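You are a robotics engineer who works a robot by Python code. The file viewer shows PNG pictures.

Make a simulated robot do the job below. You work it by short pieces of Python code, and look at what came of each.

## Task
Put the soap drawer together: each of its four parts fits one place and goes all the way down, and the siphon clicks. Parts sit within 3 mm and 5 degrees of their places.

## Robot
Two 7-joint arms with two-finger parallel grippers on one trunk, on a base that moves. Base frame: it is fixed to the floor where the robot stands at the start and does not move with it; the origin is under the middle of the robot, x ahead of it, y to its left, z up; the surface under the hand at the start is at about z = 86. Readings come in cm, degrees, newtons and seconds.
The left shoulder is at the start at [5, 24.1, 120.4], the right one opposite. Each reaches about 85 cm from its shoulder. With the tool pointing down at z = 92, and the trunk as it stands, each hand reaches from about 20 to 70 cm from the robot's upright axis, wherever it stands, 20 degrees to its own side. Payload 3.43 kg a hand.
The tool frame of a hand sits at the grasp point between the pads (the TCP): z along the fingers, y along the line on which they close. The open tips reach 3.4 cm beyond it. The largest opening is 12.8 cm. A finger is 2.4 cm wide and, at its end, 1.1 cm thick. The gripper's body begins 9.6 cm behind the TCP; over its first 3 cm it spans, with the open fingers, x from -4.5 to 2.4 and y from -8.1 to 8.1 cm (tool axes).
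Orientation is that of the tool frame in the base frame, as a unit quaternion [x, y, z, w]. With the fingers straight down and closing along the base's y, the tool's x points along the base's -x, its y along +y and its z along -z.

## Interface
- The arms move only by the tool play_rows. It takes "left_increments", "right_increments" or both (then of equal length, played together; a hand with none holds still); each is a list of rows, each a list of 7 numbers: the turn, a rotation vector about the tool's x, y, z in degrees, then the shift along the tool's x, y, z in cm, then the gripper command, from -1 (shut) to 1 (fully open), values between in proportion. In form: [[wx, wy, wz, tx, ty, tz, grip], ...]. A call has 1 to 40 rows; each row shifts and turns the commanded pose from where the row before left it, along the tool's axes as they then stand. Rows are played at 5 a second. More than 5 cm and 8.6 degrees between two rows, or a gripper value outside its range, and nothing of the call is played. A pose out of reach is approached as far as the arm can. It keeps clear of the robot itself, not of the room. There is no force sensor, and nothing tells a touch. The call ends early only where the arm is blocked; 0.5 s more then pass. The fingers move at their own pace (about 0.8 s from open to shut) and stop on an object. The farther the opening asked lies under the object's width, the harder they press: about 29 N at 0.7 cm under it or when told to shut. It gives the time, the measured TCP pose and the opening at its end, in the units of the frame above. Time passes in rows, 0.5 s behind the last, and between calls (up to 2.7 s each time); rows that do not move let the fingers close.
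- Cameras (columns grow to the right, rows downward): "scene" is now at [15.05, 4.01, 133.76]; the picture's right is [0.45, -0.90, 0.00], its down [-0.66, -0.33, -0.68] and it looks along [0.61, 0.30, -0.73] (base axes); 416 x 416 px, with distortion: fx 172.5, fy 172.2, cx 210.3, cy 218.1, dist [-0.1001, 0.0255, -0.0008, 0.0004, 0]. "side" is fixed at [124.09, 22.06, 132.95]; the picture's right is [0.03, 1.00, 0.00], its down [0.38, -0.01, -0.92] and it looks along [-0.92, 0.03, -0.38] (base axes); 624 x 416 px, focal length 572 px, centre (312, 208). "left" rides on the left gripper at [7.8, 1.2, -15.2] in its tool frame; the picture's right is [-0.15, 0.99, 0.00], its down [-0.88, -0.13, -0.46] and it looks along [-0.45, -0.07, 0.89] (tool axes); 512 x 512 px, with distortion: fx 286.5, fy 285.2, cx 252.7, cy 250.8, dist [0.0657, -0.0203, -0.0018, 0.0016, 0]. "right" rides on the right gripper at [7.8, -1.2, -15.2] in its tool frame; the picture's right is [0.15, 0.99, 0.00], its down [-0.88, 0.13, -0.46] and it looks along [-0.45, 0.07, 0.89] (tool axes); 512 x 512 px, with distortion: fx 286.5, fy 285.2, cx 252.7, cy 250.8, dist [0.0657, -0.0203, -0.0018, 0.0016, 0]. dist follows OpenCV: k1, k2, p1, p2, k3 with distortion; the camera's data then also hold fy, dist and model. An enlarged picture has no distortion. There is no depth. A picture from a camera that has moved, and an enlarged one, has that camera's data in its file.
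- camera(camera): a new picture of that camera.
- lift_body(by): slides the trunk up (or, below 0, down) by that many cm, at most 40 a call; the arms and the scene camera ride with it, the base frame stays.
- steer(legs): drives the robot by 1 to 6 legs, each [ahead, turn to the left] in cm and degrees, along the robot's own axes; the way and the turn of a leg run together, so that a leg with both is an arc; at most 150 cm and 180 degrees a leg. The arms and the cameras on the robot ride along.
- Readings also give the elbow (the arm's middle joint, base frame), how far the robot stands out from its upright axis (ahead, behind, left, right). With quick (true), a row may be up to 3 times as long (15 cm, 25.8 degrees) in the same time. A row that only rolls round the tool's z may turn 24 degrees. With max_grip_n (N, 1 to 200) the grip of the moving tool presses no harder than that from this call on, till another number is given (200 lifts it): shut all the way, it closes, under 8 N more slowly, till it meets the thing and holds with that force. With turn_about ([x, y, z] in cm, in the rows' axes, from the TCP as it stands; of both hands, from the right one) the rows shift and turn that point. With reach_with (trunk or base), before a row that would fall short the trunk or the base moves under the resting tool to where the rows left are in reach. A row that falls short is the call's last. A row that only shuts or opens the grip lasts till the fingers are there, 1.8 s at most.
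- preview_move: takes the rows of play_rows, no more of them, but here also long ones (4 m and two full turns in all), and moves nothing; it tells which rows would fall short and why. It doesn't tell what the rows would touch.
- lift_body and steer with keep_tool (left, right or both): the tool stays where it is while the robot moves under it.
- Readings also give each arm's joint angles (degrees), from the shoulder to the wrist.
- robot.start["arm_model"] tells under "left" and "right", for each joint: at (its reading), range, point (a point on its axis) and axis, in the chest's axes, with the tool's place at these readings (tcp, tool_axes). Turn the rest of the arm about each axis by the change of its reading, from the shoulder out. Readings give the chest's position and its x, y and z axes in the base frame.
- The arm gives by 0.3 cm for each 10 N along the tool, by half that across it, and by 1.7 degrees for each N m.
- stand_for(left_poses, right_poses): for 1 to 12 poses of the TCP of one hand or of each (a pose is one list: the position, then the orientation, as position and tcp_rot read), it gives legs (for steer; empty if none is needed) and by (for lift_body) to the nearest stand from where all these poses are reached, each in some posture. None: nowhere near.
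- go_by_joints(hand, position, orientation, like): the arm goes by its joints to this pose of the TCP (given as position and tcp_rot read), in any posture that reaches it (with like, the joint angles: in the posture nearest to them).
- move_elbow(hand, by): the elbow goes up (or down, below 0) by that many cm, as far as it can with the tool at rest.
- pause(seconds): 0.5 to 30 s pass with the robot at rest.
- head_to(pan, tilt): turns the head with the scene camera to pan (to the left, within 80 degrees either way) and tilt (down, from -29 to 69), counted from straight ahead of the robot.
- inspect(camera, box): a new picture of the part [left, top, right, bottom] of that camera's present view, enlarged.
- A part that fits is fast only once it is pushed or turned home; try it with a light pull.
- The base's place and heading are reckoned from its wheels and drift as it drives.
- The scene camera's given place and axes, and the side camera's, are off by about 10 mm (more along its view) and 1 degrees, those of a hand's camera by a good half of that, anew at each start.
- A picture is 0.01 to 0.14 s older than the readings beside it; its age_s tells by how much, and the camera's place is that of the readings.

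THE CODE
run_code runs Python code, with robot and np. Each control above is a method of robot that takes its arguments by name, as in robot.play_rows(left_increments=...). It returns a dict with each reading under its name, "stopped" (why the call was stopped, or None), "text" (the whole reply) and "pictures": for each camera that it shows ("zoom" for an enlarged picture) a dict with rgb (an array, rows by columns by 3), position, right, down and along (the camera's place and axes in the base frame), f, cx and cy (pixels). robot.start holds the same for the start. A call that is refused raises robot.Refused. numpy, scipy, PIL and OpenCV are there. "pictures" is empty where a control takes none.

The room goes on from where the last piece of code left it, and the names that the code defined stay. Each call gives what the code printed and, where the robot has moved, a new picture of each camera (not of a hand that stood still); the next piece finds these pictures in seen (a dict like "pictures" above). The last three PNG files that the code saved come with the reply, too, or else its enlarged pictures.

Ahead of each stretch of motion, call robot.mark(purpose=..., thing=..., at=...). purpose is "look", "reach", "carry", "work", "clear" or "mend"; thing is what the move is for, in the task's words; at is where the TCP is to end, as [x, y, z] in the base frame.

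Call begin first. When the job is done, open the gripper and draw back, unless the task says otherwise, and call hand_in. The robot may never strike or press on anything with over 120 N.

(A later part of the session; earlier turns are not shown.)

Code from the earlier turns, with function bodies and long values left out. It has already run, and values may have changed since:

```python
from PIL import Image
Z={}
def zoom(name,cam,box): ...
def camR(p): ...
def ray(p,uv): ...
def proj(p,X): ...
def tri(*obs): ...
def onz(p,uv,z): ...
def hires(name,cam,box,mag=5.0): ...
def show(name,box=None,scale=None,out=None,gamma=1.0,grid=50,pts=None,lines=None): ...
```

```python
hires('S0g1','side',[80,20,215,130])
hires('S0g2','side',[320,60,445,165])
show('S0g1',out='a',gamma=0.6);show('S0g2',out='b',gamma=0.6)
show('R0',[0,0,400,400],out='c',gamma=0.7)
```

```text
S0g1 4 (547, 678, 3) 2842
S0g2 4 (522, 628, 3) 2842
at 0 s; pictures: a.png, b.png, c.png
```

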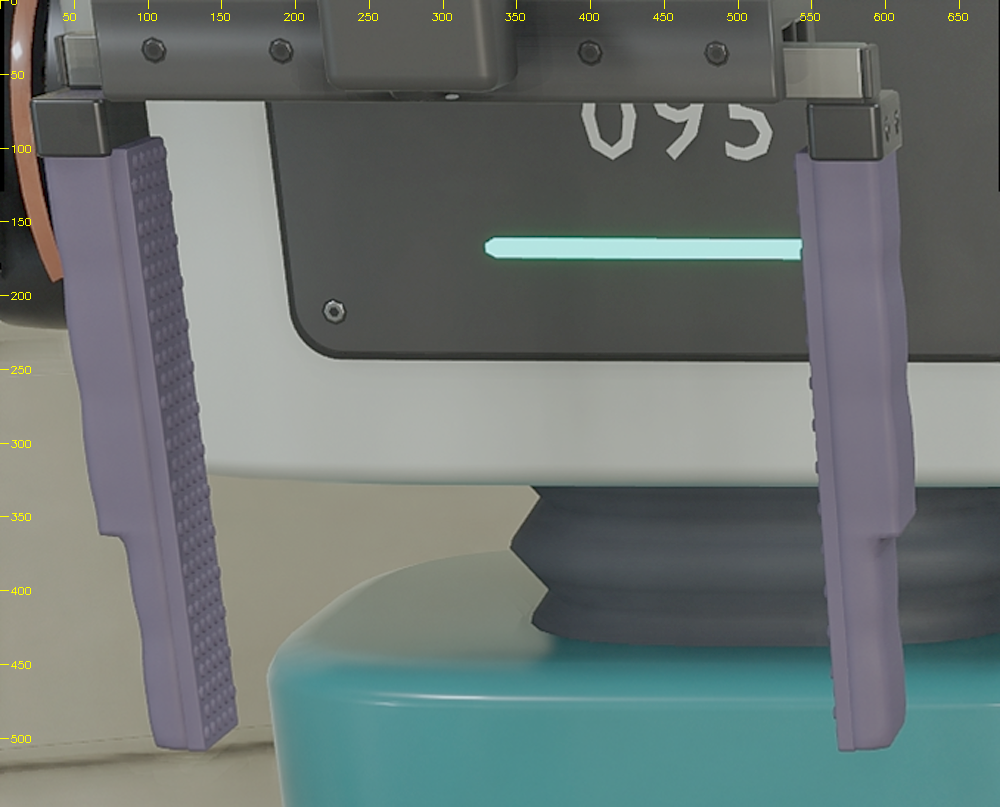

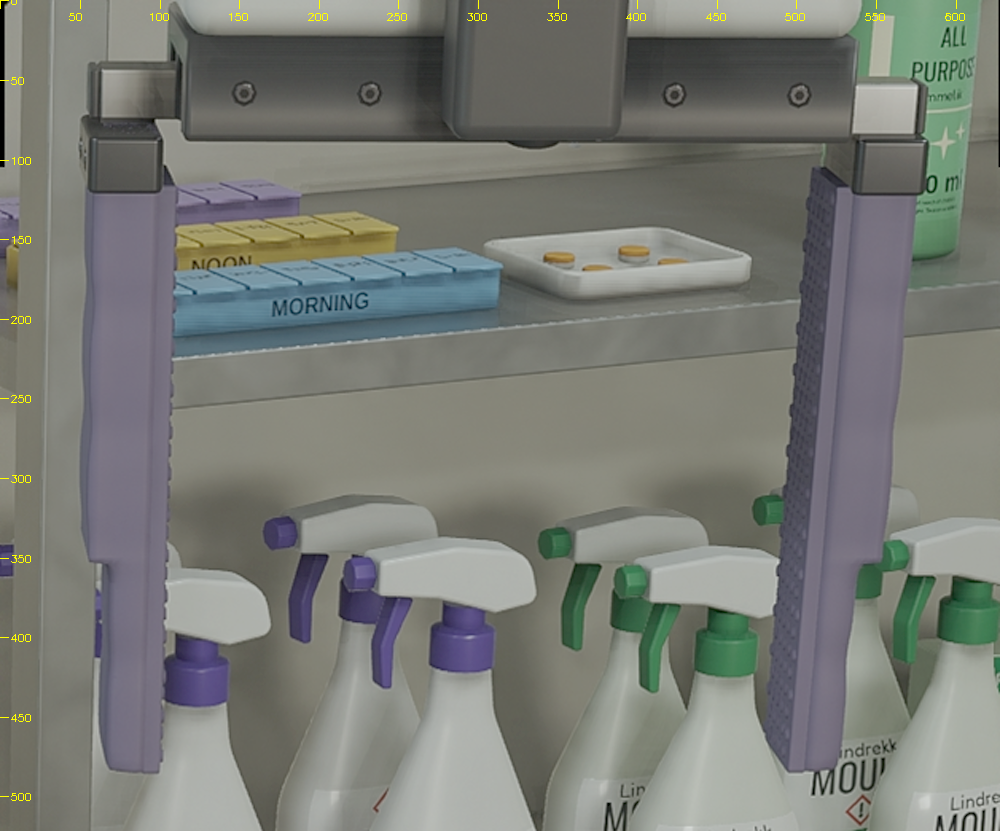

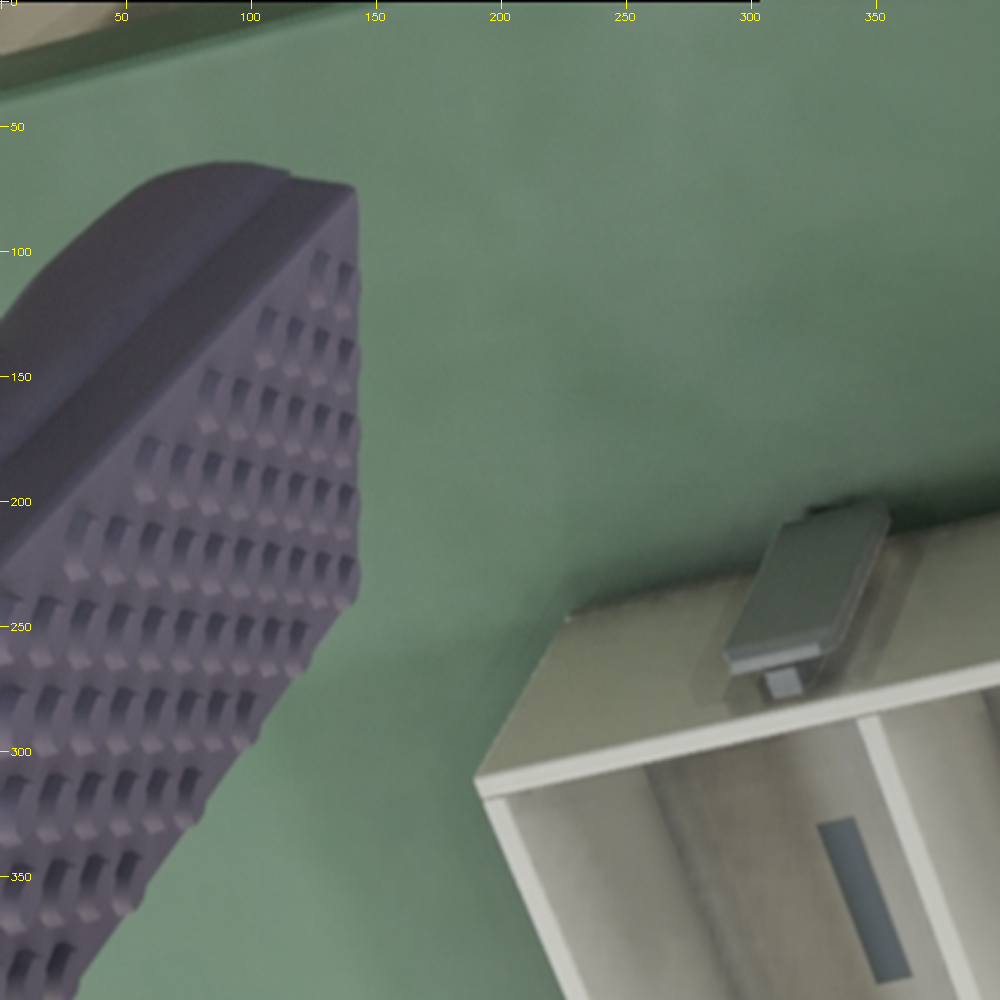

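```python
src=r'''
import numpy as np, cv2
from scipy.spatial.transform import Rotation as Rot
from scipy.optimize import least_squares
P={};PR={};OBS=[];SHOT={};TOOL={};FR={}
def par(**kw):
    for k,v in kw.items():
        if not isinstance(v,tuple): v=(v,5.)
        P[k]=float(v[0]);PR[k]=(float(v[0]),float(v[1]))
def par6(n,st,sr):
    for a in 'xyz': par(**{n+'_t'+a:(0,st),n+'_r'+a:(0,sr)})
def rv(w):
    th=np.sqrt(w[0]**2+w[1]**2+w[2]**2)
    if th<1e-12: return np.eye(3)
    k=np.asarray(w)/th;K=np.array([[0,-k[2],k[1]],[k[2],0,-k[0]],[-k[1],k[0],0]])
    return np.eye(3)+np.sin(th)*K+(1-np.cos(th))*K@K
def get6(p,n):
    return rv(np.radians([p[n+'_rx'],p[n+'_ry'],p[n+'_rz']])),np.array([p[n+'_tx'],p[n+'_ty'],p[n+'_tz']])
def Rz(d):
    c,s=np.cos(np.radians(d)),np.sin(np.radians(d));return np.array([[c,-s,0],[s,c,0],[0,0,1.]])
def toolpose(p,shot):
    R,t=TOOL[shot];dR,dt=get6(p,shot);return R@dR,t+R@dt
def campose(p,img):
    q=Z[img]
    if 'R0' not in q: q['R0']=camR(q)
    R,t=q['R0'],np.array(q['position'],float)
    dR,dt=get6(p,q.get('cal',q['cam']));R,t=R@dR,t+R@dt
    if img in SHOT:
        R0,t0=TOOL[SHOT[img]];R1,t1=toolpose(p,SHOT[img]);M=R1@R0.T
        R,t=M@R,t1+M@(t-t0)
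    return R,t
def frame(p,f):
    if f in TOOL: return toolpose(p,f)
    if f in FR: return FR[f](p)
    return np.eye(3),np.zeros(3)
_cc={}
def ev(p,e):
    if e not in _cc: _cc[e]=compile(e,'e','eval')
    return np.array(eval(_cc[e],{'np':np},p),float)
def W(f,e,p=None):
    p=p or P;R,t=frame(p,f);return (ev(p,e) if isinstance(e,str) else np.asarray(e,float))@R.T+t
def pj(img,X,p=None,cp=None):
    R,t=cp or campose(p or P,img);q=Z[img];c=(np.asarray(X)-t)@R
    return np.stack([c[...,0]/c[...,2]*q['f']+q['cx'],c[...,1]/c[...,2]*q['f']+q['cy']],-1)
def cray(img,uv):
    R,t=campose(P,img);q=Z[img];d=R@np.array([(uv[0]-q['cx'])/q['f'],(uv[1]-q['cy'])/q['f'],1]);return t,d/np.linalg.norm(d)
def loc(f,img,uv,axis,val):
    o,d=cray(img,uv);R,t=frame(P,f);o=(o-t)@R;d=d@R;return o+d*(val-o[axis])/d[axis]
def ctri(f,*obs):
    A=np.zeros((3,3));b=np.zeros(3);rs=[]
    for n,uv in obs:
        o,d=cray(n,uv);M=np.eye(3)-np.outer(d,d);A+=M;b+=M@o;rs.append((o,M))
    X=np.linalg.solve(A,b);R,t=frame(P,f)
    return (X-t)@R,np.array([np.linalg.norm(M@(X-o)) for o,M in rs])
def V(img,box,scale=None):
    l,t,r,b=box;s=scale or min(1000/(r-l),1000/(b-t))
    return lambda x,y:(img,(l+(x+.5)/s-.5,t+(y+.5)/s-.5))
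def pt(f,e,*os,s=1.2):
    for img,uv in os: OBS.append(dict(k='pt',img=img,f=f,e=e,uv=np.array(uv,float),s=s))
class Rec(dict):
    def __init__(s,d): dict.__init__(s,d);s.used=set()
    def __getitem__(s,k): s.used.add(k);return dict.__getitem__(s,k)
def res1(p,o,cc,fc):
    if o['img'] not in cc: cc[o['img']]=campose(p,o['img'])
    if o['f'] not in fc: fc[o['f']]=frame(p,o['f'])
    R,t=fc[o['f']];uv=pj(o['img'],ev(p,o['e'])@R.T+t,cp=cc[o['img']])
    if o['k']=='pt': return (uv-o['uv'])/o['s']
    if o['k']=='ln':
        d=uv[1]-uv[0];n=np.array([-d[1],d[0]])/np.linalg.norm(d);return (o['uv']-uv[0])@n/o['s']
    if o['k']=='cv':
        d=np.gradient(uv,axis=0);n=np.c_[-d[:,1],d[:,0]]/np.linalg.norm(d,axis=1)[:,None]
        i=np.argmin(((o['uv'][:,None]-uv[None])**2).sum(-1),1);return ((o['uv']-uv[i])*n[i]).sum(1)/o['s']
COV={}
def solve(free=None,it=12,verbose=True,obs=None):
    obs=OBS if obs is None else obs
    deps=[]
    for o in obs:
        r=Rec(P);res1(r,o,{},{});deps.append(r.used)
    names=[k for k in P if any(k in d for d in deps) and (free is None or free(k))]
    idx={k:[i for i,d in enumerate(deps) if k in d] for k in names}
    mu=np.array([PR[k][0] for k in names]);sg=np.array([PR[k][1] for k in names])
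    for _ in range(it):
        cc,fc={},{};rs=[res1(P,o,cc,fc) for o in obs];off=np.cumsum([0]+[len(r) for r in rs]);r=np.concatenate(rs)
        J=np.zeros((len(r),len(names)))
        for j,k in enumerate(names):
            p=dict(P);p[k]+=1e-4;cc,fc={},{}
            for i in idx[k]: J[off[i]:off[i+1],j]=(res1(p,obs[i],cc,fc)-rs[i])/1e-4
        w=1/np.sqrt(1+(r/2)**2) if _>1 else 1/np.sqrt(1+(r/30)**2)
        x=np.array([P[k] for k in names]);H=J.T@(J*w[:,None])+np.diag(1/sg**2)
        dx=-np.linalg.solve(H,J.T@(w*r)+(x-mu)/sg**2)
        for k,v in zip(names,x+dx):P[k]=float(v)
        if _>2 and np.abs(dx).max()<2e-4: break
    C=np.linalg.inv(H);COV['names']=names;COV['C']=C
    for k,v in zip(names,np.sqrt(np.diag(C))):COV[k]=v
    cc,fc={},{};rs=[res1(P,o,cc,fc) for o in obs]
    if verbose:
        print('rms',np.sqrt(np.mean(np.concatenate(rs)**2)),'n',sum(map(len,rs)))
        bad=sorted([(np.sqrt(np.mean(r**2)),i) for i,r in enumerate(rs)],reverse=True)[:6]
        for v,i in bad: print('  ',round(v,1),obs[i]['img'],obs[i]['f'],obs[i]['e'][:60],np.round(rs[i][:2]*obs[i]['s'],1))
def rep(*pre):
    for a in pre: print(' '.join('%s=%.3f(%.2f)'%(k,P[k],COV.get(k,-1)) for k in P if k.startswith(a)))
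'''
open('ba.py','w').write(src);exec(src)
par6('left',0.4,0.5);par6('right',0.4,0.5);par6('scene',1.0,1.0);par6('side',1.0,1.0)
def addshot(shot,rd,hand,imgs):
    TOOL[shot]=(Rot.from_quat(rd[hand+'_tcp_rot']).as_matrix(),np.array(rd[hand+'_position'],float))
    par6(shot,0.05,0.08)
    for i in imgs: SHOT[i]=shot
addshot('tl0',robot.start,'left',['L0']);addshot('tr0',robot.start,'right',['R0'])
par(Dx=48.7,Dy=-2.5,Dz=86,Dyaw=(22,20),dL=24,dW=18,dH=5.5,dt=(0.3,0.1),db1=-4.2,db2=1.0,dfl=(0.3,0.2),dpa=20,dpb=-1.6,dph=4.3,dra=15,drw=(0.2,0.2),drh=5.5)
FR['D']=lambda p:(Rz(p['Dyaw']),np.array([p['Dx'],p['Dy'],p['Dz']]))
a=V('R0',[160,100,920,880]);b=V('S0',[60,260,960,1045]);c=V('H0',[700,100,1130,500])
pt('D','0,-dW/2,dH',a(38,271),b(32,153),c(846,741))
pt('D','0,dW/2,dH',a(781,105),b(713,28),c(138,697),('L0',(222,820)))
pt('D','dL,dW/2,dH',a(939,867),b(963,501),c(78,118))
pt('D','dL,-dW/2,dH',b(87,719),c(609,143))
pt('D','0,-dW/2,0',a(86,186),c(765,841),s=2)
pt('D','0,dW/2,0',a(765,36),c(105,792),s=2)
pt('D','dL,dW/2,0',b(972,682),c(56,228),s=2)
pt('D','dt,db1,dH',a(240,240),b(231,123),c(645,720))
pt('D','dt,db2,dH',a(449,194),b(428,87),c(445,706))
pt('D','dL-dt,db1,dH',a(493,936),b(346,647),c(465,142))
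pt('D','dL-dt,db2,dH',a(665,906),b(596,583),c(312,136))
pt('D','dpa,dpb,dph',a(553,808),b(456,572),c(393,229))
pt('D','dra,db1+dt/2+drw,drh',a(422,702),b(311,408),c(510,326))
pt('D','dra,db2-dt/2-drw,drh',a(579,672),b(506,365),c(366,319))
par(ma0=3,ma1=5,mb0=4,mb1=4.5,mb2=5,mb3=5.5,mb4=-6.8,mb5=-6.3)
pt('D','ma0,mb0,dfl',a(612,208),b(583,265),c(264,689));pt('D','ma0,mb1,dfl',a(631,204),b(603,261),c(246,688))
pt('D','ma1,mb0,dfl',a(634,293),b(602,313),c(252,618));pt('D','ma1,mb1,dfl',a(653,289),b(622,309),c(236,617))
pt('D','ma0,mb2,dfl',a(652,199),b(622,256),c(227,687));pt('D','ma0,mb3,dfl',a(671,195),b(642,253),c(209,686))
pt('D','ma1,mb2,dfl',a(673,285),b(642,304),c(216,615));pt('D','ma1,mb3,dfl',a(692,281),b(662,300),c(200,615))
pt('D','ma0,mb4,dfl',a(214,294),b(160,353));pt('D','ma0,mb5,dfl',a(233,290),b(182,350))
pt('D','ma1,mb4,dfl',a(244,377),b(168,408));pt('D','ma1,mb5,dfl',a(263,373),b(190,404))
# parts on the tray
par(Tz=86.5,Vx=36,Vy=48.4,Vyaw=(24,20),vW=7.4,vH=4.6,vt=(0.3,0.2),vw=3.4,vh=6.6,vtt=(0.6,0.3))
FR['V']=lambda p:(Rz(p['Vyaw']),np.array([p['Vx'],p['Vy'],p['Tz']]))
sa=V('S0',[1820,60,2480,540]);sb=V('S0',[1140,300,1960,980]);hc=V('H0',[40,20,680,400])
la=V('L0',[1580,60,2112,620]);lb=V('L0',[660,500,1640,1160]);rc=V('R0',[1020,180,1721,976])
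pt('V','vt/2,-vW/2,vH',sa(114,171),la(146,459));pt('V','-vt/2,-vW/2,vH',sa(107,167),la(135,437),hc(213,394))
pt('V','vt/2,vW/2,vH',sa(372,117),la(693,140));pt('V','-vt/2,vW/2,vH',sa(364,112),la(684,118),hc(52,390))
pt('V','vtt/2,-vw/2,vh',sa(203,69),la(357,423),s=2);pt('V','-vtt/2,-vw/2,vh',sa(192,64),la(341,388),hc(151,358),s=2)
pt('V','vtt/2,vw/2,vh',sa(314,49),la(604,281),s=2);pt('V','-vtt/2,vw/2,vh',sa(303,43),la(589,246),hc(79,356),s=2)
pt('V','-vt/2,-vW/2,0',la(59,358),hc(240,461),s=2.5)
par(Sx=53,Sy=54,Syaw=(22,20),sH=4.2,sa0=-10,sa1=-5,sa2=3,sw=2.9,sW=4.4,st=(0.25,0.1),sta0=-2,sta1=2,stw=1.2,sth=6.5)
FR['S']=lambda p:(Rz(p['Syaw']),np.array([p['Sx'],p['Sy'],p['Tz']]))
pt('S','sa0,-sw/2,sH',sa(423,342),hc(239,283));pt('S','sa0,sw/2,sH',sa(531,315),hc(180,281),la(712,733))
pt('S','sa1,-sW/2,sH',sa(537,440));pt('S','sa1,sW/2,sH',hc(196,221))
pt('S','sa2,-sW/2,sH',sa(778,593));pt('S','sa2,sW/2,sH',sa(956,541));pt('S','sa2,-sW/2,sH-st',sa(777,602))
pt('S','sa1,-sw/2,sH',sa(566,430),hc(268,224),s=2);pt('S','sa1,sw/2,sH',sa(673,401),hc(210,223),s=2)
pt('S','sta1,-stw/2,sth',sa(820,448),hc(272,126),s=3);pt('S','sta1,stw/2,sth',sa(855,437),hc(253,125),s=3)
pt('S','sta0,-stw/2,sth',sa(705,381),hc(253,160),s=3);pt('S','sta0,stw/2,sth',sa(738,372),hc(234,159),s=3)
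pt('S','0,0,0',sa(742,658),hc(285,223),s=3)
par(Cx=60,Cy=36,Cyaw=(-66,20),cL=14,cW=5.3,cH=1.1,cf=4.5,crh=3)
FR['C']=lambda p:(Rz(p['Cyaw']),np.array([p['Cx'],p['Cy'],p['Tz']]))
pt('C','-cL/2,-cW/2,cH',sb(931,314),hc(530,240),lb(889,385),rc(826,460))
pt('C','-cL/2,cW/2,cH',hc(548,178),lb(966,499),rc(815,600))
pt('C','cL/2,-cW/2,cH',hc(798,247),lb(495,577))
pt('C','cL/2,cW/2,cH',sb(512,610),hc(803,186))
pt('C','-cf,0,cH',hc(583,208),lb(857,478),rc(732,549));pt('C','cf,0,cH',sb(550,506),hc(754,214),lb(601,599))
pt('C','0,0,crh',sb(740,394),hc(667,186),lb(729,568),s=2)
par(Nx=62,Ny=24.5,Nyaw=(112,20),nW=20,nH=7.2,nt=1.2)
FR['N']=lambda p:(Rz(p['Nyaw']),np.array([p['Nx'],p['Ny'],p['Tz']]))
pt('N','-nt/2,nW/2,nH',sb(53,42),hc(852,315),lb(150,517),s=4);pt('N','-nt/2,-nW/2,nH',sb(467,503),hc(861,67),rc(299,939),s=4)
pt('N','-nt/2,-nW/2,0',sb(455,783),s=4);pt('N','-nt/2,nW/2,0',hc(849,411),lb(211,372),s=4)
# finger tips
par(fx=(1.2,0.1),fy=(6.45,0.1),fz=(3.4,0.1))
rl=V('R0',[0,0,400,400]);g1=V('S0g1',[0,0,678,547]);g2=V('S0g2',[0,0,628,522])
pt('tl0','fx,fy,fz',la(186,586),s=2);pt('tl0','-fx,fy,fz',la(191,868),s=3);pt('tl0','fx,-fy,fz',lb(94,30),s=2);pt('tl0','-fx,-fy,fz',lb(144,176),s=3)
pt('tr0','fx,fy,fz',rc(104,39),s=2);pt('tr0','-fx,fy,fz',rc(41,223),s=3);pt('tr0','fx,-fy,fz',rl(356,187),s=2);pt('tr0','-fx,-fy,fz',rl(357,601),s=3)
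pt('tr0','-fx,-fy,fz',g1(206,751),s=2);pt('tr0','fx,-fy,fz',g1(238,725),s=2);pt('tr0','-fx,fy,fz',g1(838,751),s=2)
pt('tl0','-fx,-fy,fz',g2(160,773),s=2);pt('tl0','-fx,fy,fz',g2(789,773),s=2);pt('tl0','fx,fy,fz',g2(766,733),s=2)
pt('tl0','-fx,fy,fz',hc(123,166),s=2);pt('tl0','fx,fy,fz',hc(71,202),s=2)
solve()
rep('left','right','scene','side','D','d','T','V','v','S','sa','sH','sw','sW','st','C','c','N','n','f','m')
```

```text
rms 0.4663930195546063 n 324
   1.3 L0 C 0,0,crh [0.9 3.7]
   1.2 H0 V -vtt/2,-vw/2,vh [-2.8  2. ]
   1.2 R0 D 0,dW/2,dH [0.6 1.9]
   1.0 R0 D 0,dW/2,0 [-1.6 -2.5]
   1.0 L0 V vtt/2,-vw/2,vh [-0.4 -2.9]
   1.0 S0 V -vtt/2,vw/2,vh [-2.1 -1.9]
left_tx=0.453(0.05) left_rx=0.333(0.16) left_ty=-0.210(0.07) left_ry=-0.712(0.13) left_tz=-0.061(0.10) left_rz=0.690(0.10)
right_tx=-0.035(0.05) right_rx=-0.095(0.14) right_ty=-0.464(0.07) right_ry=0.032(0.11) right_tz=0.572(0.11) right_rz=-0.129(0.10)
scene_tx=-0.932(0.16) scene_rx=-0.247(0.14) scene_ty=1.238(0.16) scene_ry=-0.415(0.15) scene_tz=-0.186(0.12) scene_rz=-0.075(0.08)
side_tx=-0.198(0.17) side_rx=0.156(0.08) side_ty=-0.125(0.16) side_ry=0.584(0.10) side_tz=0.185(0.21) side_rz=-0.391(0.06)
Dx=47.782(0.07) Dy=-2.152(0.07) Dz=86.146(0.13) Dyaw=22.101(0.10)
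dL=23.878(0.07) dW=17.893(0.05) dH=4.868(0.05) dt=0.315(0.02) db1=-4.026(0.02) db2=1.056(0.02) dfl=0.356(0.05) dpa=20.324(0.07) dpb=-1.444(0.03) dph=3.632(0.06) dra=14.672(0.05) drw=0.204(0.02) drh=4.876(0.06)
Tz=86.536(0.14)
Vx=35.063(0.07) Vy=49.038(0.08) Vyaw=23.266(0.21)
vW=7.320(0.03) vH=4.387(0.08) vt=0.314(0.03) vw=3.093(0.04) vh=6.581(0.08) vtt=0.451(0.04)
Sx=50.356(0.13) Sy=55.777(0.11) Syaw=24.471(0.27)
sa0=-8.441(0.11) sa1=-4.081(0.11) sa2=2.590(0.11)
sH=3.533(0.08)
sw=2.975(0.05)
sW=4.647(0.06)
st=0.184(0.04) sta0=-1.651(0.13) sta1=1.391(0.12) stw=0.927(0.11) sth=5.675(0.09)
Cx=60.207(0.09) Cy=36.463(0.08) Cyaw=-66.486(0.16)
cL=14.595(0.05) cW=5.349(0.04) cH=0.852(0.08) cf=4.798(0.02) crh=2.322(0.09)
Nx=60.659(0.90) Ny=25.498(2.05) Nyaw=113.654(0.33)
nW=19.758(0.14) nH=6.632(0.10) nt=0.474(4.47)
fx=1.166(0.01) fy=6.447(0.02) fz=3.346(0.09)
ma0=3.658(0.03) ma1=6.249(0.03) mb0=4.218(0.02) mb1=4.739(0.02) mb2=5.279(0.02) mb3=5.800(0.03) mb4=-6.658(0.03) mb5=-6.127(0.03)
at 0 s; pictures: none, as the robot has not moved
```

```python
def montage(items,out,size=500,gamma=0.7,ncol=2):
    ims=[];vs=[]
    for i,it in enumerate(items):
        name,box=it[:2];kw=it[2] if len(it)>2 else {}
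        l,t,r,b=box;s=size/max(r-l,b-t)
        step=10 if (r-l)<130 else (20 if (r-l)<300 else 50)
        show(name,box,scale=s,out='/tmp/_m',gamma=gamma,grid=step,**kw)
        im=np.array(Image.open('/tmp/_m.png'));c=np.zeros((size,size,3),np.uint8);c[:im.shape[0],:im.shape[1]]=im[:size,:size];ims.append(c)
        ox,oy=(i%ncol)*size,(i//ncol)*size
        vs.append((lambda name,l,t,s,ox,oy:(lambda x,y:(name,(l+(x-ox+.5)/s-.5,t+(y-oy+.5)/s-.5))))(name,max(int(l),0),max(int(t),0),s,ox,oy))
    while len(ims)%ncol: ims.append(np.zeros_like(ims[0]))
    Image.fromarray(np.vstack([np.hstack(ims[i:i+ncol]) for i in range(0,len(ims),ncol)])).save(out+'.png')
    return lambda x,y: vs[int(y//size)*ncol+int(x//size)](x,y)
m1=montage([('R0',[555,455,675,575]),('R0',[755,415,885,545]),('S0',[710,465,880,635]),('H0',[810,250,880,320])],'a')
m2=montage([('R0',[270,185,380,295]),('R0',[580,120,680,220]),('H0',[780,395,850,465]),('H0',[945,405,1015,475])],'b')
m3=montage([('L0',[880,920,1060,1100]),('H0',[540,90,700,250]),('S0',[490,510,570,590]),('S0',[750,465,820,535])],'c')
```

```text
at 0 s; pictures: b.png, _m.png, c.png
```

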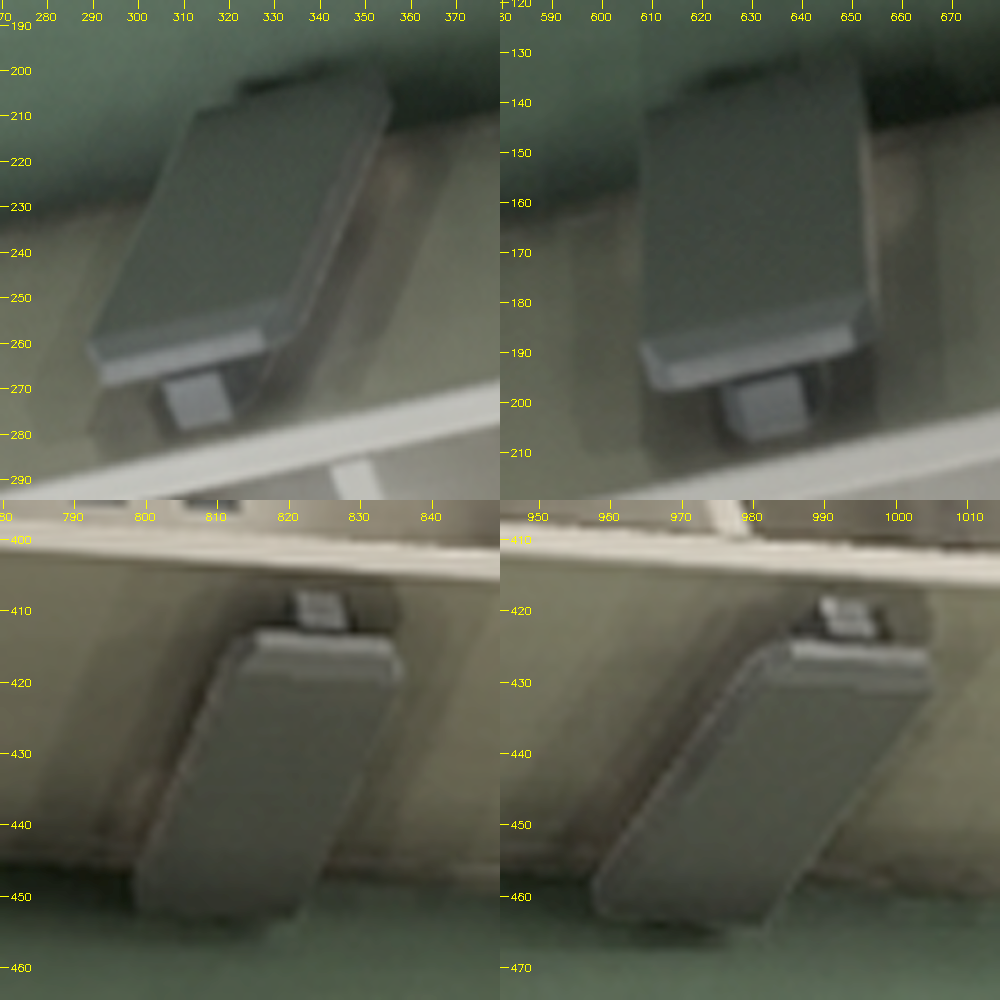

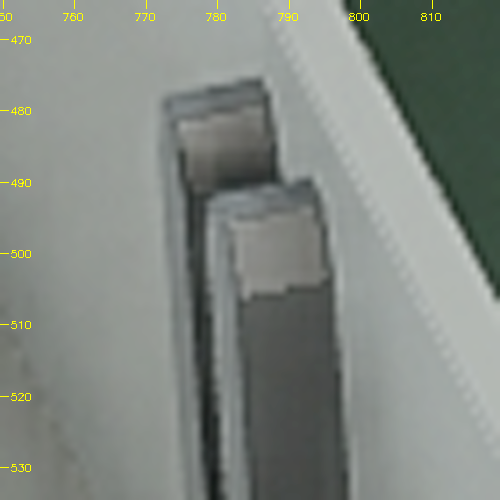

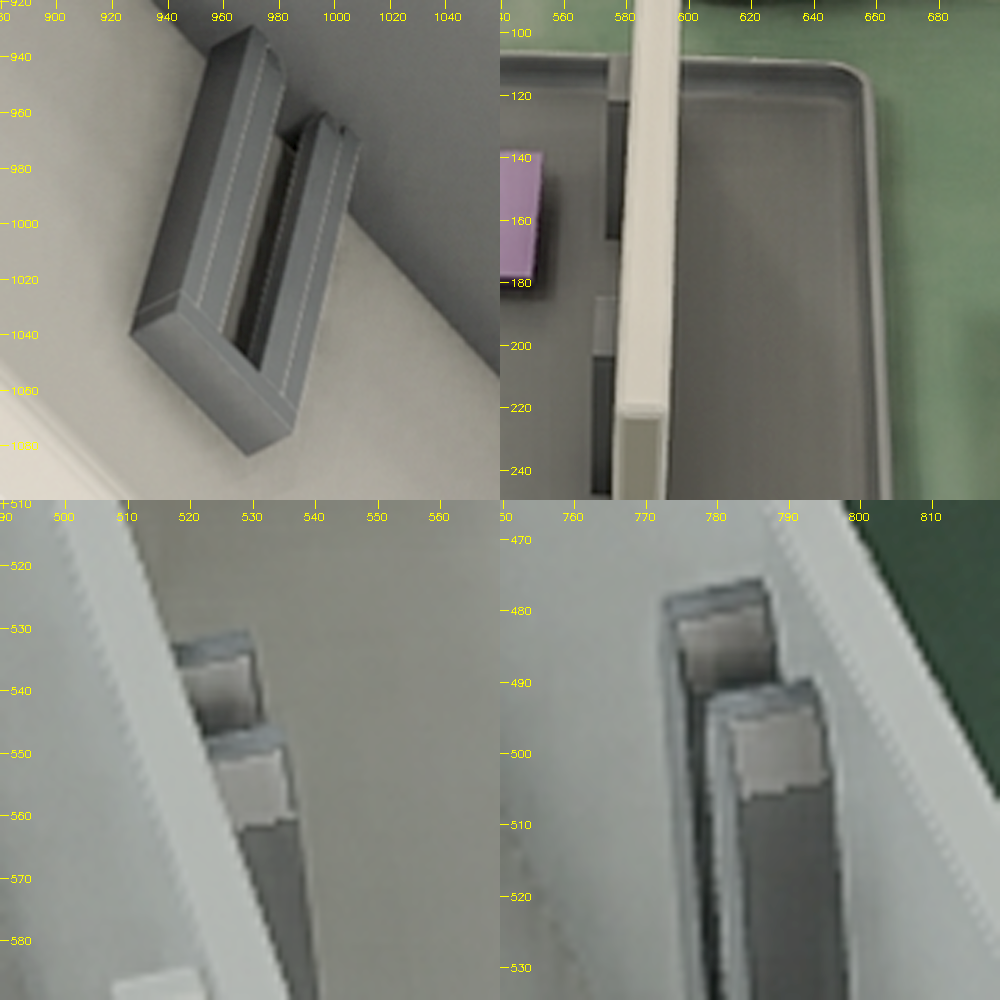

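```python
def crop(name,box,scale,gamma=0.7,grid=50,pts=None,lines=None):
    p=Z[name];im=p['rgb'];h,w=im.shape[:2]
    l,t,r,b=[int(v) for v in box]
    M=np.array([[scale,0,(-l+.5)*scale-.5],[0,scale,(-t+.5)*scale-.5]])
    c=cv2.warpAffine(im if scale>=1 else cv2.GaussianBlur(im,(0,0),0.4/scale),M,(int(round((r-l)*scale)),int(round((b-t)*scale))),flags=cv2.INTER_CUBIC)
    c=(255*(c/255.)**gamma).astype(np.uint8).copy()
    T=lambda u,v:((u-l+.5)*scale-.5,(v-t+.5)*scale-.5)
    if grid:
        for u in range(-(-l//grid)*grid,r,grid):
            x=int(round(T(u,0)[0]));cv2.line(c,(x,0),(x,8),(255,255,0),1);cv2.putText(c,str(u),(x-12,20),0,0.35,(255,255,0),1)
        for v in range(-(-t//grid)*grid,b,grid):
            y=int(round(T(0,v)[1]));cv2.line(c,(0,y),(8,y),(255,255,0),1);cv2.putText(c,str(v),(10,y+4),0,0.35,(255,255,0),1)
    if pts is not None:
        for u,v in pts:
            x,y=T(u,v);cv2.circle(c,(int(x*16),int(y*16)),32,(255,0,0),1,cv2.LINE_AA,4)
    if lines is not None:
        for ln in lines:
            x,y=T(*ln[0]);x2,y2=T(*ln[1]);cv2.line(c,(int(x*16),int(y*16)),(int(x2*16),int(y2*16)),ln[2] if len(ln)>2 else (255,0,0),1,cv2.LINE_AA,4)
    return c
def montage(items,out,size=500,gamma=0.7,ncol=2):
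    ims=[];vs=[];ncol=min(ncol,len(items))
    for i,it in enumerate(items):
        name,box=it[:2];kw=it[2] if len(it)>2 else {}
        if box is None: box=[0,0,Z[name]['rgb'].shape[1],Z[name]['rgb'].shape[0]]
        l,t,r,b=[int(v) for v in box];s=size/max(r-l,b-t)
        step=10 if s>3.8 else (20 if s>1.7 else (50 if s>0.7 else 100))
        im=crop(name,[l,t,r,b],s,gamma,step,**kw);c=np.zeros((size,size,3),np.uint8);c[:im.shape[0],:im.shape[1]]=im[:size,:size];ims.append(c)
        ox,oy=(i%ncol)*size,(i//ncol)*size
        vs.append((lambda name,l,t,s,ox,oy:(lambda x,y:(name,(l+(x-ox+.5)/s-.5,t+(y-oy+.5)/s-.5))))(name,l,t,s,ox,oy))
    while len(ims)%ncol: ims.append(np.zeros_like(ims[0]))
    Image.fromarray(np.vstack([np.hstack(ims[i:i+ncol]) for i in range(0,len(ims),ncol)])).save(out+'.png')
    return lambda x,y: vs[int(y//size)*ncol+int(x//size)](x,y)
m1=montage([('R0',[555,455,675,575]),('R0',[755,415,885,545]),('S0',[710,465,880,635]),('H0',[810,250,880,320])],'a')
print('rail R top',*ctri('D',m2(184,357),m2(858,653)))
print('rail L top',*ctri('D',m2(760,357),m2(325,643)))
print('neck R',*ctri('D',m2(197,402),m2(847,617)))
print('neck L',*ctri('D',m2(766,408),m2(322,611)))
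for nm,xy in dict(R1=(100,367),R2=(262,328),R3=(104,386),R4=(265,349),L1=(668,367),L2=(849,326),L3=(672,388),L4=(854,348)).items(): print(nm,loc('D',*m2(*xy),2,4.2))
print('grv left wall',[loc('D',*m3(*xy),1,P['dW']/2-P['dt']) for xy in [(763,578),(768,602),(812,678),(822,708),(830,783)]])
print('chan',[loc('N',*m3(*xy),2,4.6) for xy in [(130,334),(183,303),(293,433),(249,457)]])
print(*ctri('N',m3(183,303),m3(593,356)),*ctri('N',m3(293,433),m3(596,297)))
```

```text
rail R top [-0.55  -4.97   4.493] [0.001 0.001]
rail L top [-0.553  4.98   4.493] [0.012 0.012]
neck R [-0.208 -4.984  4.496] [0.011 0.011]
neck L [-0.203  4.94   4.444] [0.018 0.018]
R1 [-0.49  -5.638  4.2  ]
R2 [-0.51  -4.494  4.2  ]
R3 [-0.35  -5.659  4.2  ]
R4 [-0.358 -4.524  4.2  ]
L1 [-0.507  4.403  4.2  ]
L2 [-0.511  5.502  4.2  ]
L3 [-0.371  4.394  4.2  ]
L4 [-0.367  5.499  4.2  ]
grv left wall [array([11.613,  8.631,  4.613]), array([11.672,  8.631,  4.537]), array([12.354,  8.631,  4.584]), array([12.493,  8.631,  4.528]), array([12.544,  8.631,  4.219])]
chan [array([0.274, 5.922, 4.6  ]), array([1.027, 5.958, 4.6  ]), array([0.889, 3.843, 4.6  ]), array([0.267, 3.824, 4.6  ])]
[1.04  5.96  4.655] [0.03 0.03] [1.043 3.985 4.822] [0.009 0.009]
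at 0 s; pictures: a.png
```

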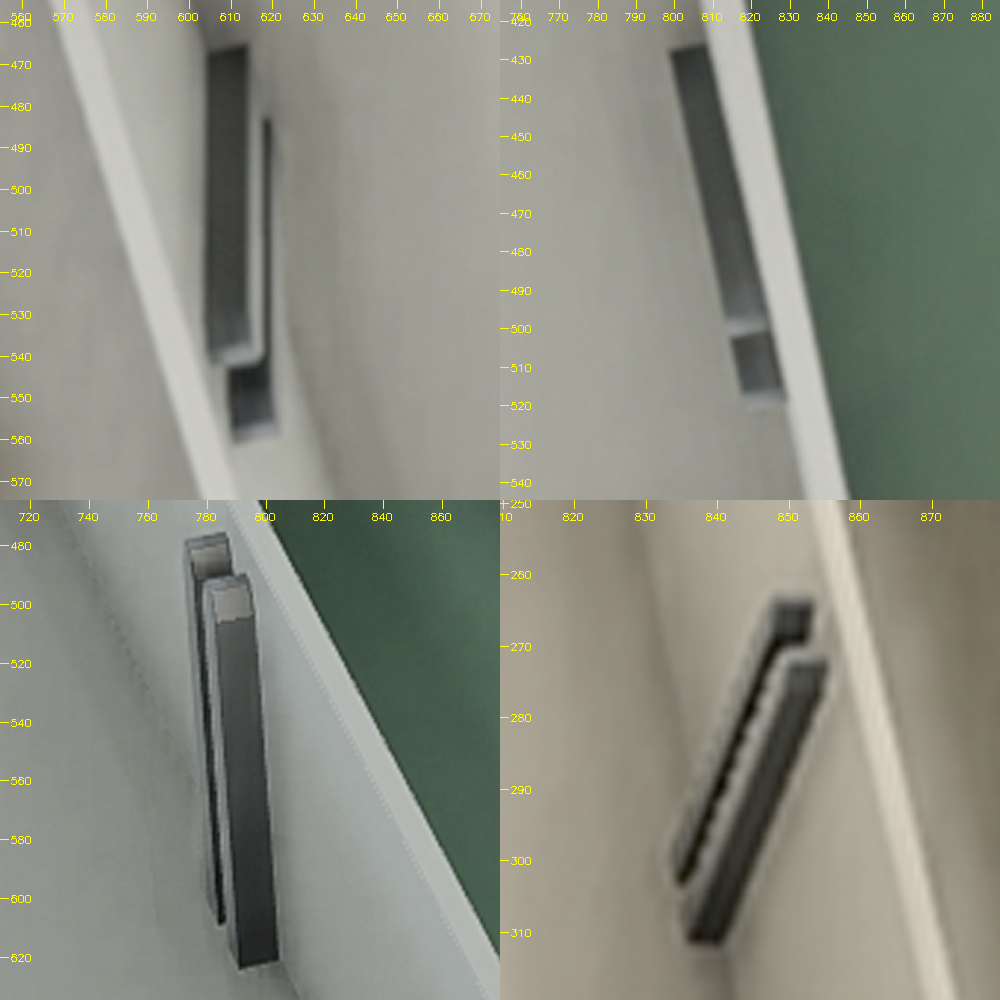

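```python
def Rdown(ydeg):
    y=np.array([np.cos(np.radians(ydeg)),np.sin(np.radians(ydeg)),0]);z=np.array([0,0,-1.]);return np.array([np.cross(y,z),y,z]).T
def pose7(t,R): return [float(v) for v in list(t)+list(Rot.from_matrix(R).as_quat())]
def xy(f,e,z): X=W(f,e);X[2]=z;return X
poses={'Vp':(xy('V','0,0,0',94.7),23),'Vd':(xy('D','12.05,4.92,0',94.7),22),'Sp':(xy('S','0,0,0',93.7),114),'Sd':(xy('D','dpa,dpb,0',92.7),112),'Sd2':(xy('D','dpa,dpb,0',101),112),
'Np':(xy('N','0,0,0',95),113),'Nd':(xy('D','-1.4,0,0',95),22),'Cp':(xy('C','0,0,0',91),203),'Cd':(xy('D','7.4,dpb,0',95),112)}
for k,(t,a) in poses.items(): print(k,t)
print(robot.stand_for(left_poses=[pose7(t,Rdown(a)) for t,a in poses.values()])['text'])
st=robot.start['pictures']
for uv in [(60,212),(160,185),(300,152),(500,96)]: print('edge',onz(st['right'],uv,86.15))
for uv in [(10,232),(120,150),(320,0)]: print('edgeL',onz(st['left'],uv,86.15))
for uv in [(190,15),(235,20),(325,38),(160,178),(450,92)]: print('floor',onz(st['right'],uv,5))
for uv in [(20,78),(130,58),(185,45)]: print('floorL',onz(st['left'],uv,5))
Image.fromarray(cv2.resize(st['scene']['rgb'],None,fx=2.4,fy=2.4,interpolation=cv2.INTER_CUBIC)).save('a.png')
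zoom('r_top','right',[140,0,480,220]);zoom('s_rob','side',[60,80,340,300])
```

```text
Vp [35.063 49.038 94.7  ]
Vd [57.096  6.94  94.7  ]
Sp [50.356 55.777 93.7  ]
Sd [67.157  4.157 92.7  ]
Sd2 [ 67.157   4.157 101.   ]
Np [60.659 25.498 95.   ]
Nd [46.485 -2.678 95.   ]
Cp [60.207 36.463 91.   ]
Cd [55.182 -0.705 95.   ]
legs: [[7.5, 0.0], [0.0, -30.0]]
by: 0.0
edge [ 49.508 -28.601  86.15 ]
edge [ 42.676 -13.116  86.15 ]
edge [34.793  7.082 86.15 ]
edge [24.649 31.216 86.15 ]
edgeL [38.309  1.401 86.15 ]
edgeL [29.797 20.177 86.15 ]
edgeL [19.225 44.976 86.15 ]
floor [  7.65  -25.335   5.   ]
floor [  6.651 -10.213   5.   ]
floor [ 7.046 21.269  5.   ]
floor [ 63.889 -36.005   5.   ]
floor [16.777 71.247  5.   ]
floorL [  9.413 -41.427   5.   ]
floorL [ 8.603 -2.165  5.   ]
floorL [ 7.608 17.134  5.   ]
r_top {'position': array([ 29.47,  -0.65, 130.3 ]), 'right': array([-0.146,  0.989, -0.   ]), 'down': array([0.88 , 0.13 , 0.456]), 'along': array([ 0.451,  0.066, -0.89 ]), 'f': 443.0, 'cx': 172.7, 'cy': 396.3, 'age_s': 0.034, 'rgb': (512, 512, 3)}
s_rob {'position': array([124.09,  22.06, 132.95]), 'right': array([0.027, 1.   , 0.   ]), 'down': array([ 0.385, -0.011, -0.923]), 'along': array([-0.923,  0.025, -0.385]), 'f': 1080.6, 'cx': 523.8, 'cy': 242.0, 'age_s': 0.038, 'rgb': (416, 624, 3)}
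at 0 s; pictures: scene, side, a.png, r_top.png, s_rob.png
```

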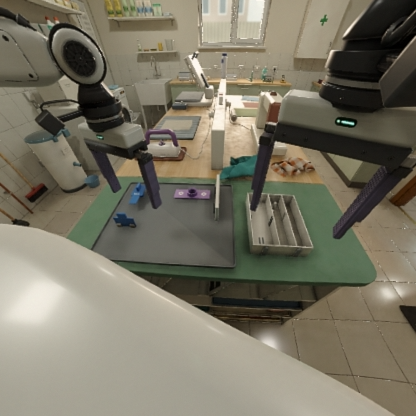

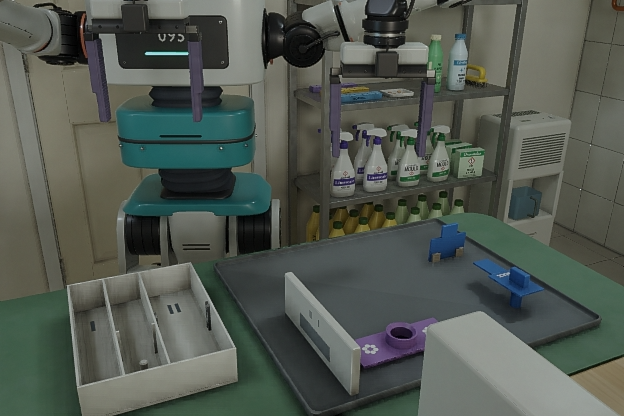

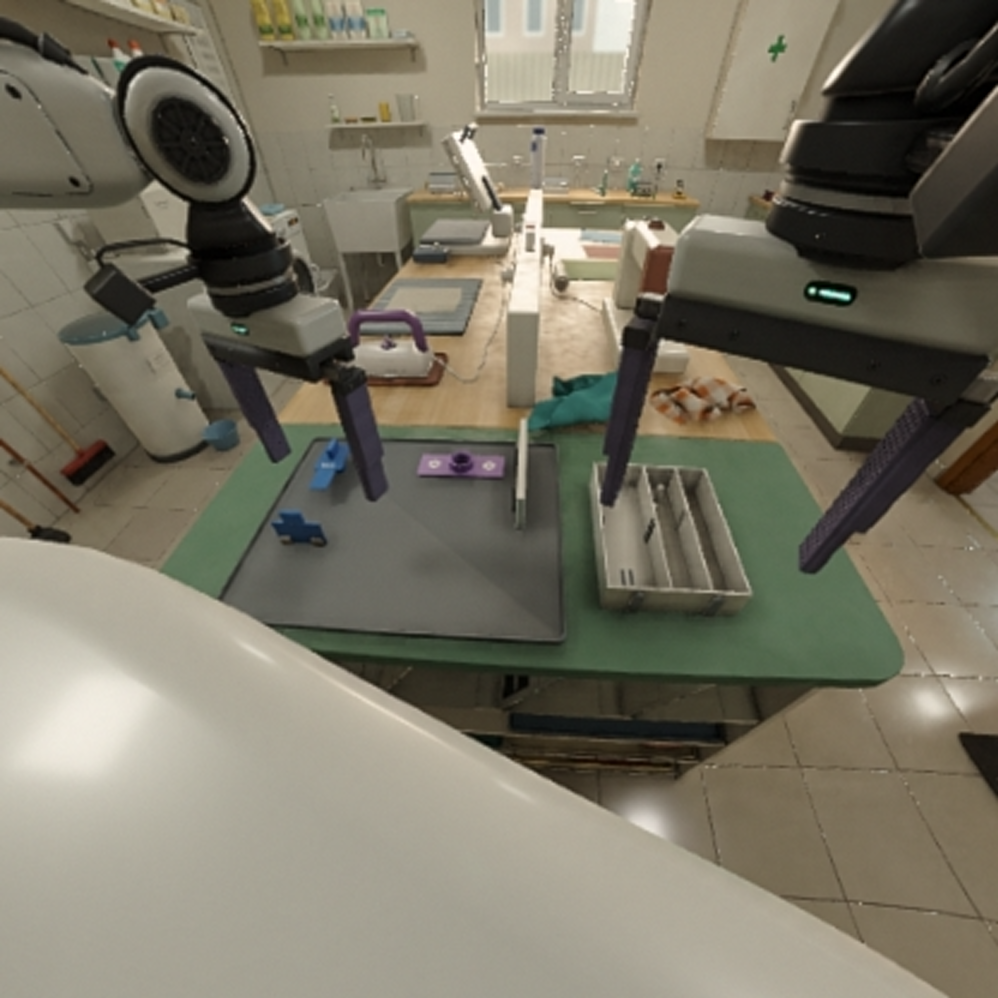

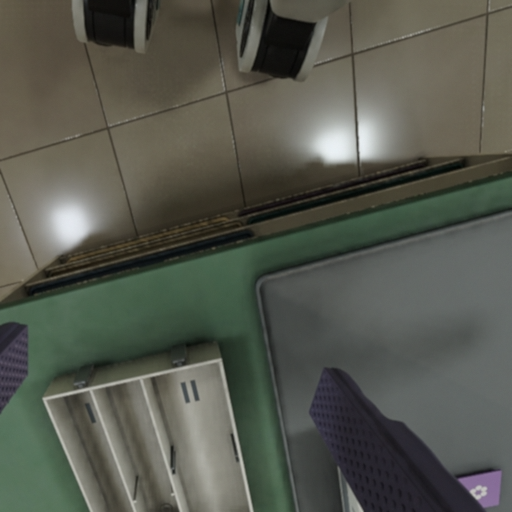

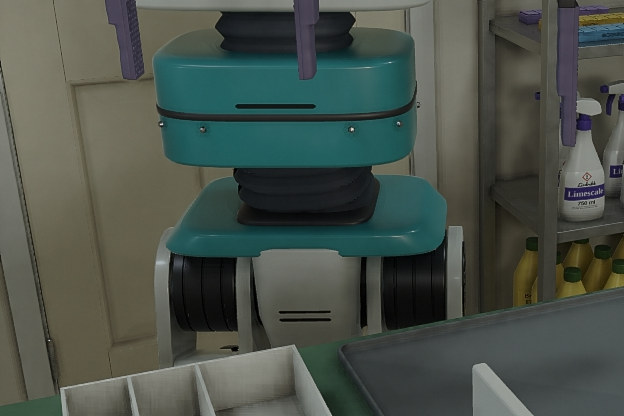

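```python
from scipy.spatial.transform import Slerp
r=robot.preview_move(left_increments=[[0,0,8,3,0,0,1],[0,0,8,3,0,0,1]])
print({k:v for k,v in r.items() if k!='pictures'})
r=robot.preview_move(left_increments=[[0,0,90,0,0,0,1],[0,0,0,0,-60,0,1]])
print(r['text'])
r=robot.preview_move(left_increments=[[0,0,90,-50,0,0,1]])
print(r['text'])
AM=robot.start['arm_model']
def fk(hand,q):
    m=AM[hand];R=np.eye(3);t=np.zeros(3);pts=[]
    for i in range(7):
        ax=np.array(m['axis'][i]);ax/=np.linalg.norm(ax);p=np.array(m['point'][i])
        pts.append(R@p+t)
        Ri=rv(ax*np.radians(q[i]-m['at'][i]));t=R@(p-Ri@p)+t;R=R@Ri
    return R@np.array(m['tool_axes']).T,R@np.array(m['tcp'])+t,np.array(pts)
def ik(hand,R,t,q0):
    m=AM[hand];lo,hi=np.array(m['range']).T
    def f(q):
        R1,t1,_=fk(hand,q);return np.r_[t1-t,Rot.from_matrix(R.T@R1).as_rotvec()*30,(q-q0)*0.002]
    s=least_squares(f,np.clip(q0,lo+3.1,hi-3.1),bounds=(lo+3,hi-3));return s.x,np.linalg.norm(s.fun[:6])
for ahead,turn in [(12,0),(9,-20),(10,-12)]:
    c=np.array([0.1+ahead*np.cos(np.radians(turn/2)),ahead*np.sin(np.radians(turn/2)),120.43]);B=Rz(turn);q=np.array(AM['left']['at'])
    print(ahead,turn)
    for k,a in [('Sp',114),('Sd2',112),('Sd',112),('Np',113),('Nd',22),('Vp',23),('Vd',22),('Cp',23),('Cd',112)]:
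        q,e=ik('left',B.T@Rdown(a),B.T@(poses[k][0]-c),q);print(' ',k,q.round(),round(e,2),(B@fk('left',q)[2][3]+c).round())
```

```text
{'stopped': None, 'text': 'every row is in reach', 'every row is in reach': ''}
left hand would fall short: row 2 (row 2: joint 4, 6 at its end (1 is at the shoulder); short by 45.7 cm and 0.0 degrees; another posture of the arm reaches the last pose; with reach_with the robot looks for a place from which the rows are in reach)
left hand would fall short: row 1 (row 1: joint 1, 2 at its end (1 is at the shoulder); short by 24.6 cm and 44.0 degrees; no clear posture reaches the last pose from here; it does with the base 30.0 cm ahead and 0.0 to the left; with reach_with the robot looks for a place from which the rows are in reach)
12 0
  Sp [-26.  99.  12.  90.  98. -76.  26.] 0.0 [ 21.  55. 124.]
  Sd2 [-63. 144.  64. 101. 109. -64.  80.] 12.53 [ 41.  41. 132.]
  Sd [-63. 144.  54. 105. 106. -52.  81.] 14.47 [ 41.  41. 131.]
  Np [-63. 139.  48.  96. 109. -66.  67.] 0.0 [ 39.  43. 130.]
  Nd [-63. 144.  64. 130. 101. -56.  19.] 12.8 [ 41.  41. 132.]
  Vp [-63.  61.  68. 127.  81. -99. -57.] 0.0 [  6.  52. 114.]
  Vd [-63. 144.  58. 114. 104. -59.   1.] 8.0 [ 41.  41. 131.]
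  Cp [-63. 128.  39.  92. 107. -62. -38.] 0.0 [ 36.  48. 128.]
  Cd [-63. 144.  61. 119. 103. -56.  97.] 12.86 [ 41.  41. 131.]
9 -20
  Sp [ -49.   60.   68.   89.   70. -104.   14.] 0.0 [ 22.  49. 111.]
  Sd2 [  73.   37.  -55.   84.   73. -112.   81.] 0.0 [ 51.  27. 114.]
  Sd [  65.   38.  -58.   84.   68. -103.   80.] 0.0 [ 50.  28. 110.]
  Np [ 57.  80. -57. 108.  85. -92.  69.] 0.0 [ 38.  46. 118.]
  Nd [  70.   36.  -72.  122.   79. -103.   35.] 0.0 [ 51.  26. 112.]
  Vp [ 50. 144. -90. 123. 107. -53. -74.] 0.28 [ 12.  44. 136.]
  Vd [ 84.  55. -86. 112.  86. -90.   9.] 0.0 [ 48.  36. 118.]
  Cp [ 80.  92. -91. 100.  89. -79. -39.] 0.0 [ 33.  48. 120.]
  Cd [ 86.  42. -89. 108.  87. -90. 109.] 0.0 [ 51.  29. 119.]
10 -12
  Sp [ -39.   69.   52.   90.   73. -101.   19.] 0.0 [ 21.  51. 112.]
  Sd2 [  75.   24.  -57.   76.   69. -112.   78.] 0.0 [ 50.  26. 114.]
  Sd [  67.   25.  -60.   76.   65. -103.   77.] 0.0 [ 49.  27. 110.]
  Np [  58.   64.  -52.  103.   78. -101.   69.] 0.0 [ 39.  45. 113.]
  Nd [  68.   23.  -71.  116.   76. -107.   31.] 0.0 [ 49.  26. 110.]
  Vp [ 82. 134. -92. 126.  90. -81. -64.] 0.0 [  5.  49. 123.]
  Vd [ 88.  42. -91. 106.  88. -88.   8.] 0.0 [ 48.  35. 119.]
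  Cp [ 84.  80. -93.  97.  88. -81. -37.] 0.0 [ 34.  49. 119.]
  Cd [ 88.  30. -91. 102.  88. -88. 106.] 0.0 [ 50.  29. 119.]
at 0 s; pictures: scene, side
```

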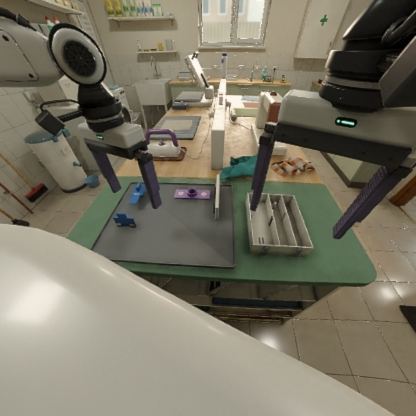

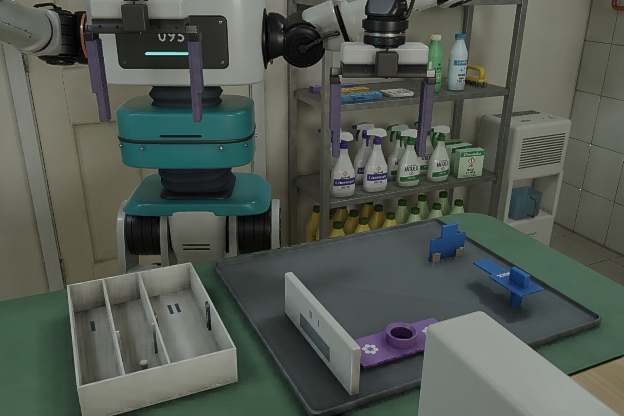

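```python
def incs(R,t,seq):
    rows=[]
    for R1,t1,g in seq:
        rows.append([float(v) for v in list(Rot.from_matrix(R.T@R1).as_rotvec(degrees=True))+list(R.T@(t1-t))+[g]]);R,t=R1,t1
    return rows
R0,t0=TOOL['tl0']
def hi(k,z=102): X=poses[k][0].copy();X[2]=z;return X
route=[(hi('Sp'),114),(poses['Sp'][0],114),(hi('Sp'),114),(hi('Sd'),112),(poses['Sd'][0],112),(hi('Np',100),113),(hi('Nd'),22),(poses['Nd'][0],22),(hi('Vp',98),23),(hi('Vd',100),22),(hi('Cp',93),23),(hi('Cd',97),112)]
for ahead,turn in [(12,0),(10,-12),(9,-20),(7.5,-30),(6,-25),(5,-35)]:
    c=np.array([ahead*np.cos(np.radians(turn/2)),ahead*np.sin(np.radians(turn/2)),0]);B=Rz(turn)
    rows=incs(R0,t0,[(B.T@Rdown(a),B.T@(t-c),0) for t,a in route])
    try: print(ahead,turn,robot.preview_move(left_increments=rows)['text'])
    except robot.Refused as e: print(e)
```

```text
12 0 left hand would fall short: row 4, 5, 6, 7, 8, 9, 10, 11, 12 (row 4: joint 1, 2 at its end (1 is at the shoulder); short by 14.7 cm and 0.0 degrees; no clear posture reaches the last pose from here; it does with the base -10.0 cm ahead and 0.0 to the left; it does with the tool turned by [-14.0, 6.0, 0.0] degrees about the base axes; with reach_with the robot looks for a place from which the rows are in reach)
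10 -12 left hand would fall short: row 7, 8, 9, 10 (row 7: the arm would meet the other arm; short by 6.6 cm and 19.0 degrees; another posture of the arm reaches the last pose; with reach_with the robot looks for a place from which the rows are in reach)
9 -20 left hand would fall short: row 7, 8, 9, 10 (row 7: the arm would meet the other arm; short by 0.6 cm and 2.0 degrees; another posture of the arm reaches the last pose; with reach_with the robot looks for a place from which the rows are in reach)
7.5 -30 left hand would fall short: row 9, 10 (row 9: joint 4 at its end (1 is at the shoulder); short by 42.8 cm and 1.0 degrees; another posture of the arm reaches the last pose; with reach_with the robot looks for a place from which the rows are in reach)
6 -25 left hand would fall short: row 9 (row 9: joint 4 at its end (1 is at the shoulder); short by 35.6 cm and 1.0 degrees; another posture of the arm reaches the last pose; with reach_with the robot looks for a place from which the rows are in reach)
5 -35 left hand would fall short: row 9, 10 (row 9: joint 4 at its end (1 is at the shoulder); short by 41.8 cm and 1.0 degrees; another posture of the arm reaches the last pose; with reach_with the robot looks for a place from which the rows are in reach)
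at 0 s; pictures: scene, side
```

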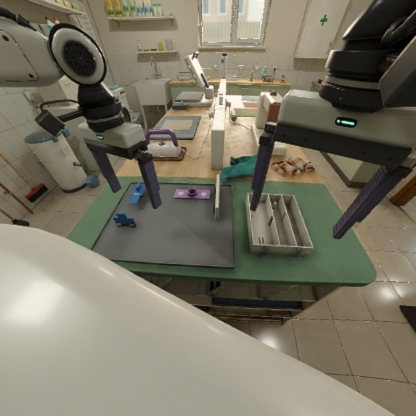

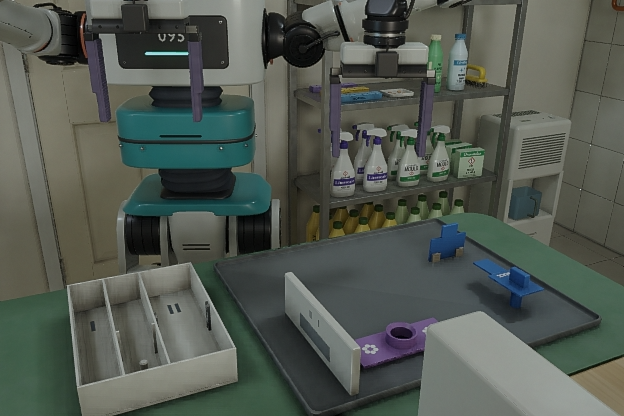

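```python
route=[(hi('Sp',98),114),(poses['Sp'][0],114),(hi('Sp'),114),(hi('Sd',98),112),(poses['Sd'][0],112),(hi('Np',100),113),(hi('Nd',100),22),(poses['Nd'][0],22),(np.array([48,30,100.]),22),(hi('Vp',95),23),(np.array([50,33,102.]),22),(hi('Vd',97),22),(hi('Cp',93),23),(hi('Cd',97),112)]
for ahead,turn in [(7,-10),(8,-12),(10,-12),(7,-15),(5,-15),(9,-20),(5,-20),(3,-20),(0,-22),(6,-25)]:
    c=np.array([ahead*np.cos(np.radians(turn/2)),ahead*np.sin(np.radians(turn/2)),0]);B=Rz(turn)
    rows=incs(R0,t0,[(B.T@Rdown(a),B.T@(t-c),0) for t,a in route])
    rr=[[0,0,0,6,-20,0,1]]+[[0,0,0,0,0,0,1]]*(len(rows)-1)
    try: print(ahead,turn,robot.preview_move(left_increments=rows,right_increments=rr)['text'])
    except robot.Refused as e: print(e)
```

```text
7 -10 every row is in reach
8 -12 every row is in reach
10 -12 every row is in reach
7 -15 every row is in reach
5 -15 every row is in reach
9 -20 every row is in reach
5 -20 every row is in reach
3 -20 every row is in reach
0 -22 every row is in reach
6 -25 every row is in reach
at 0 s; pictures: scene, side
```

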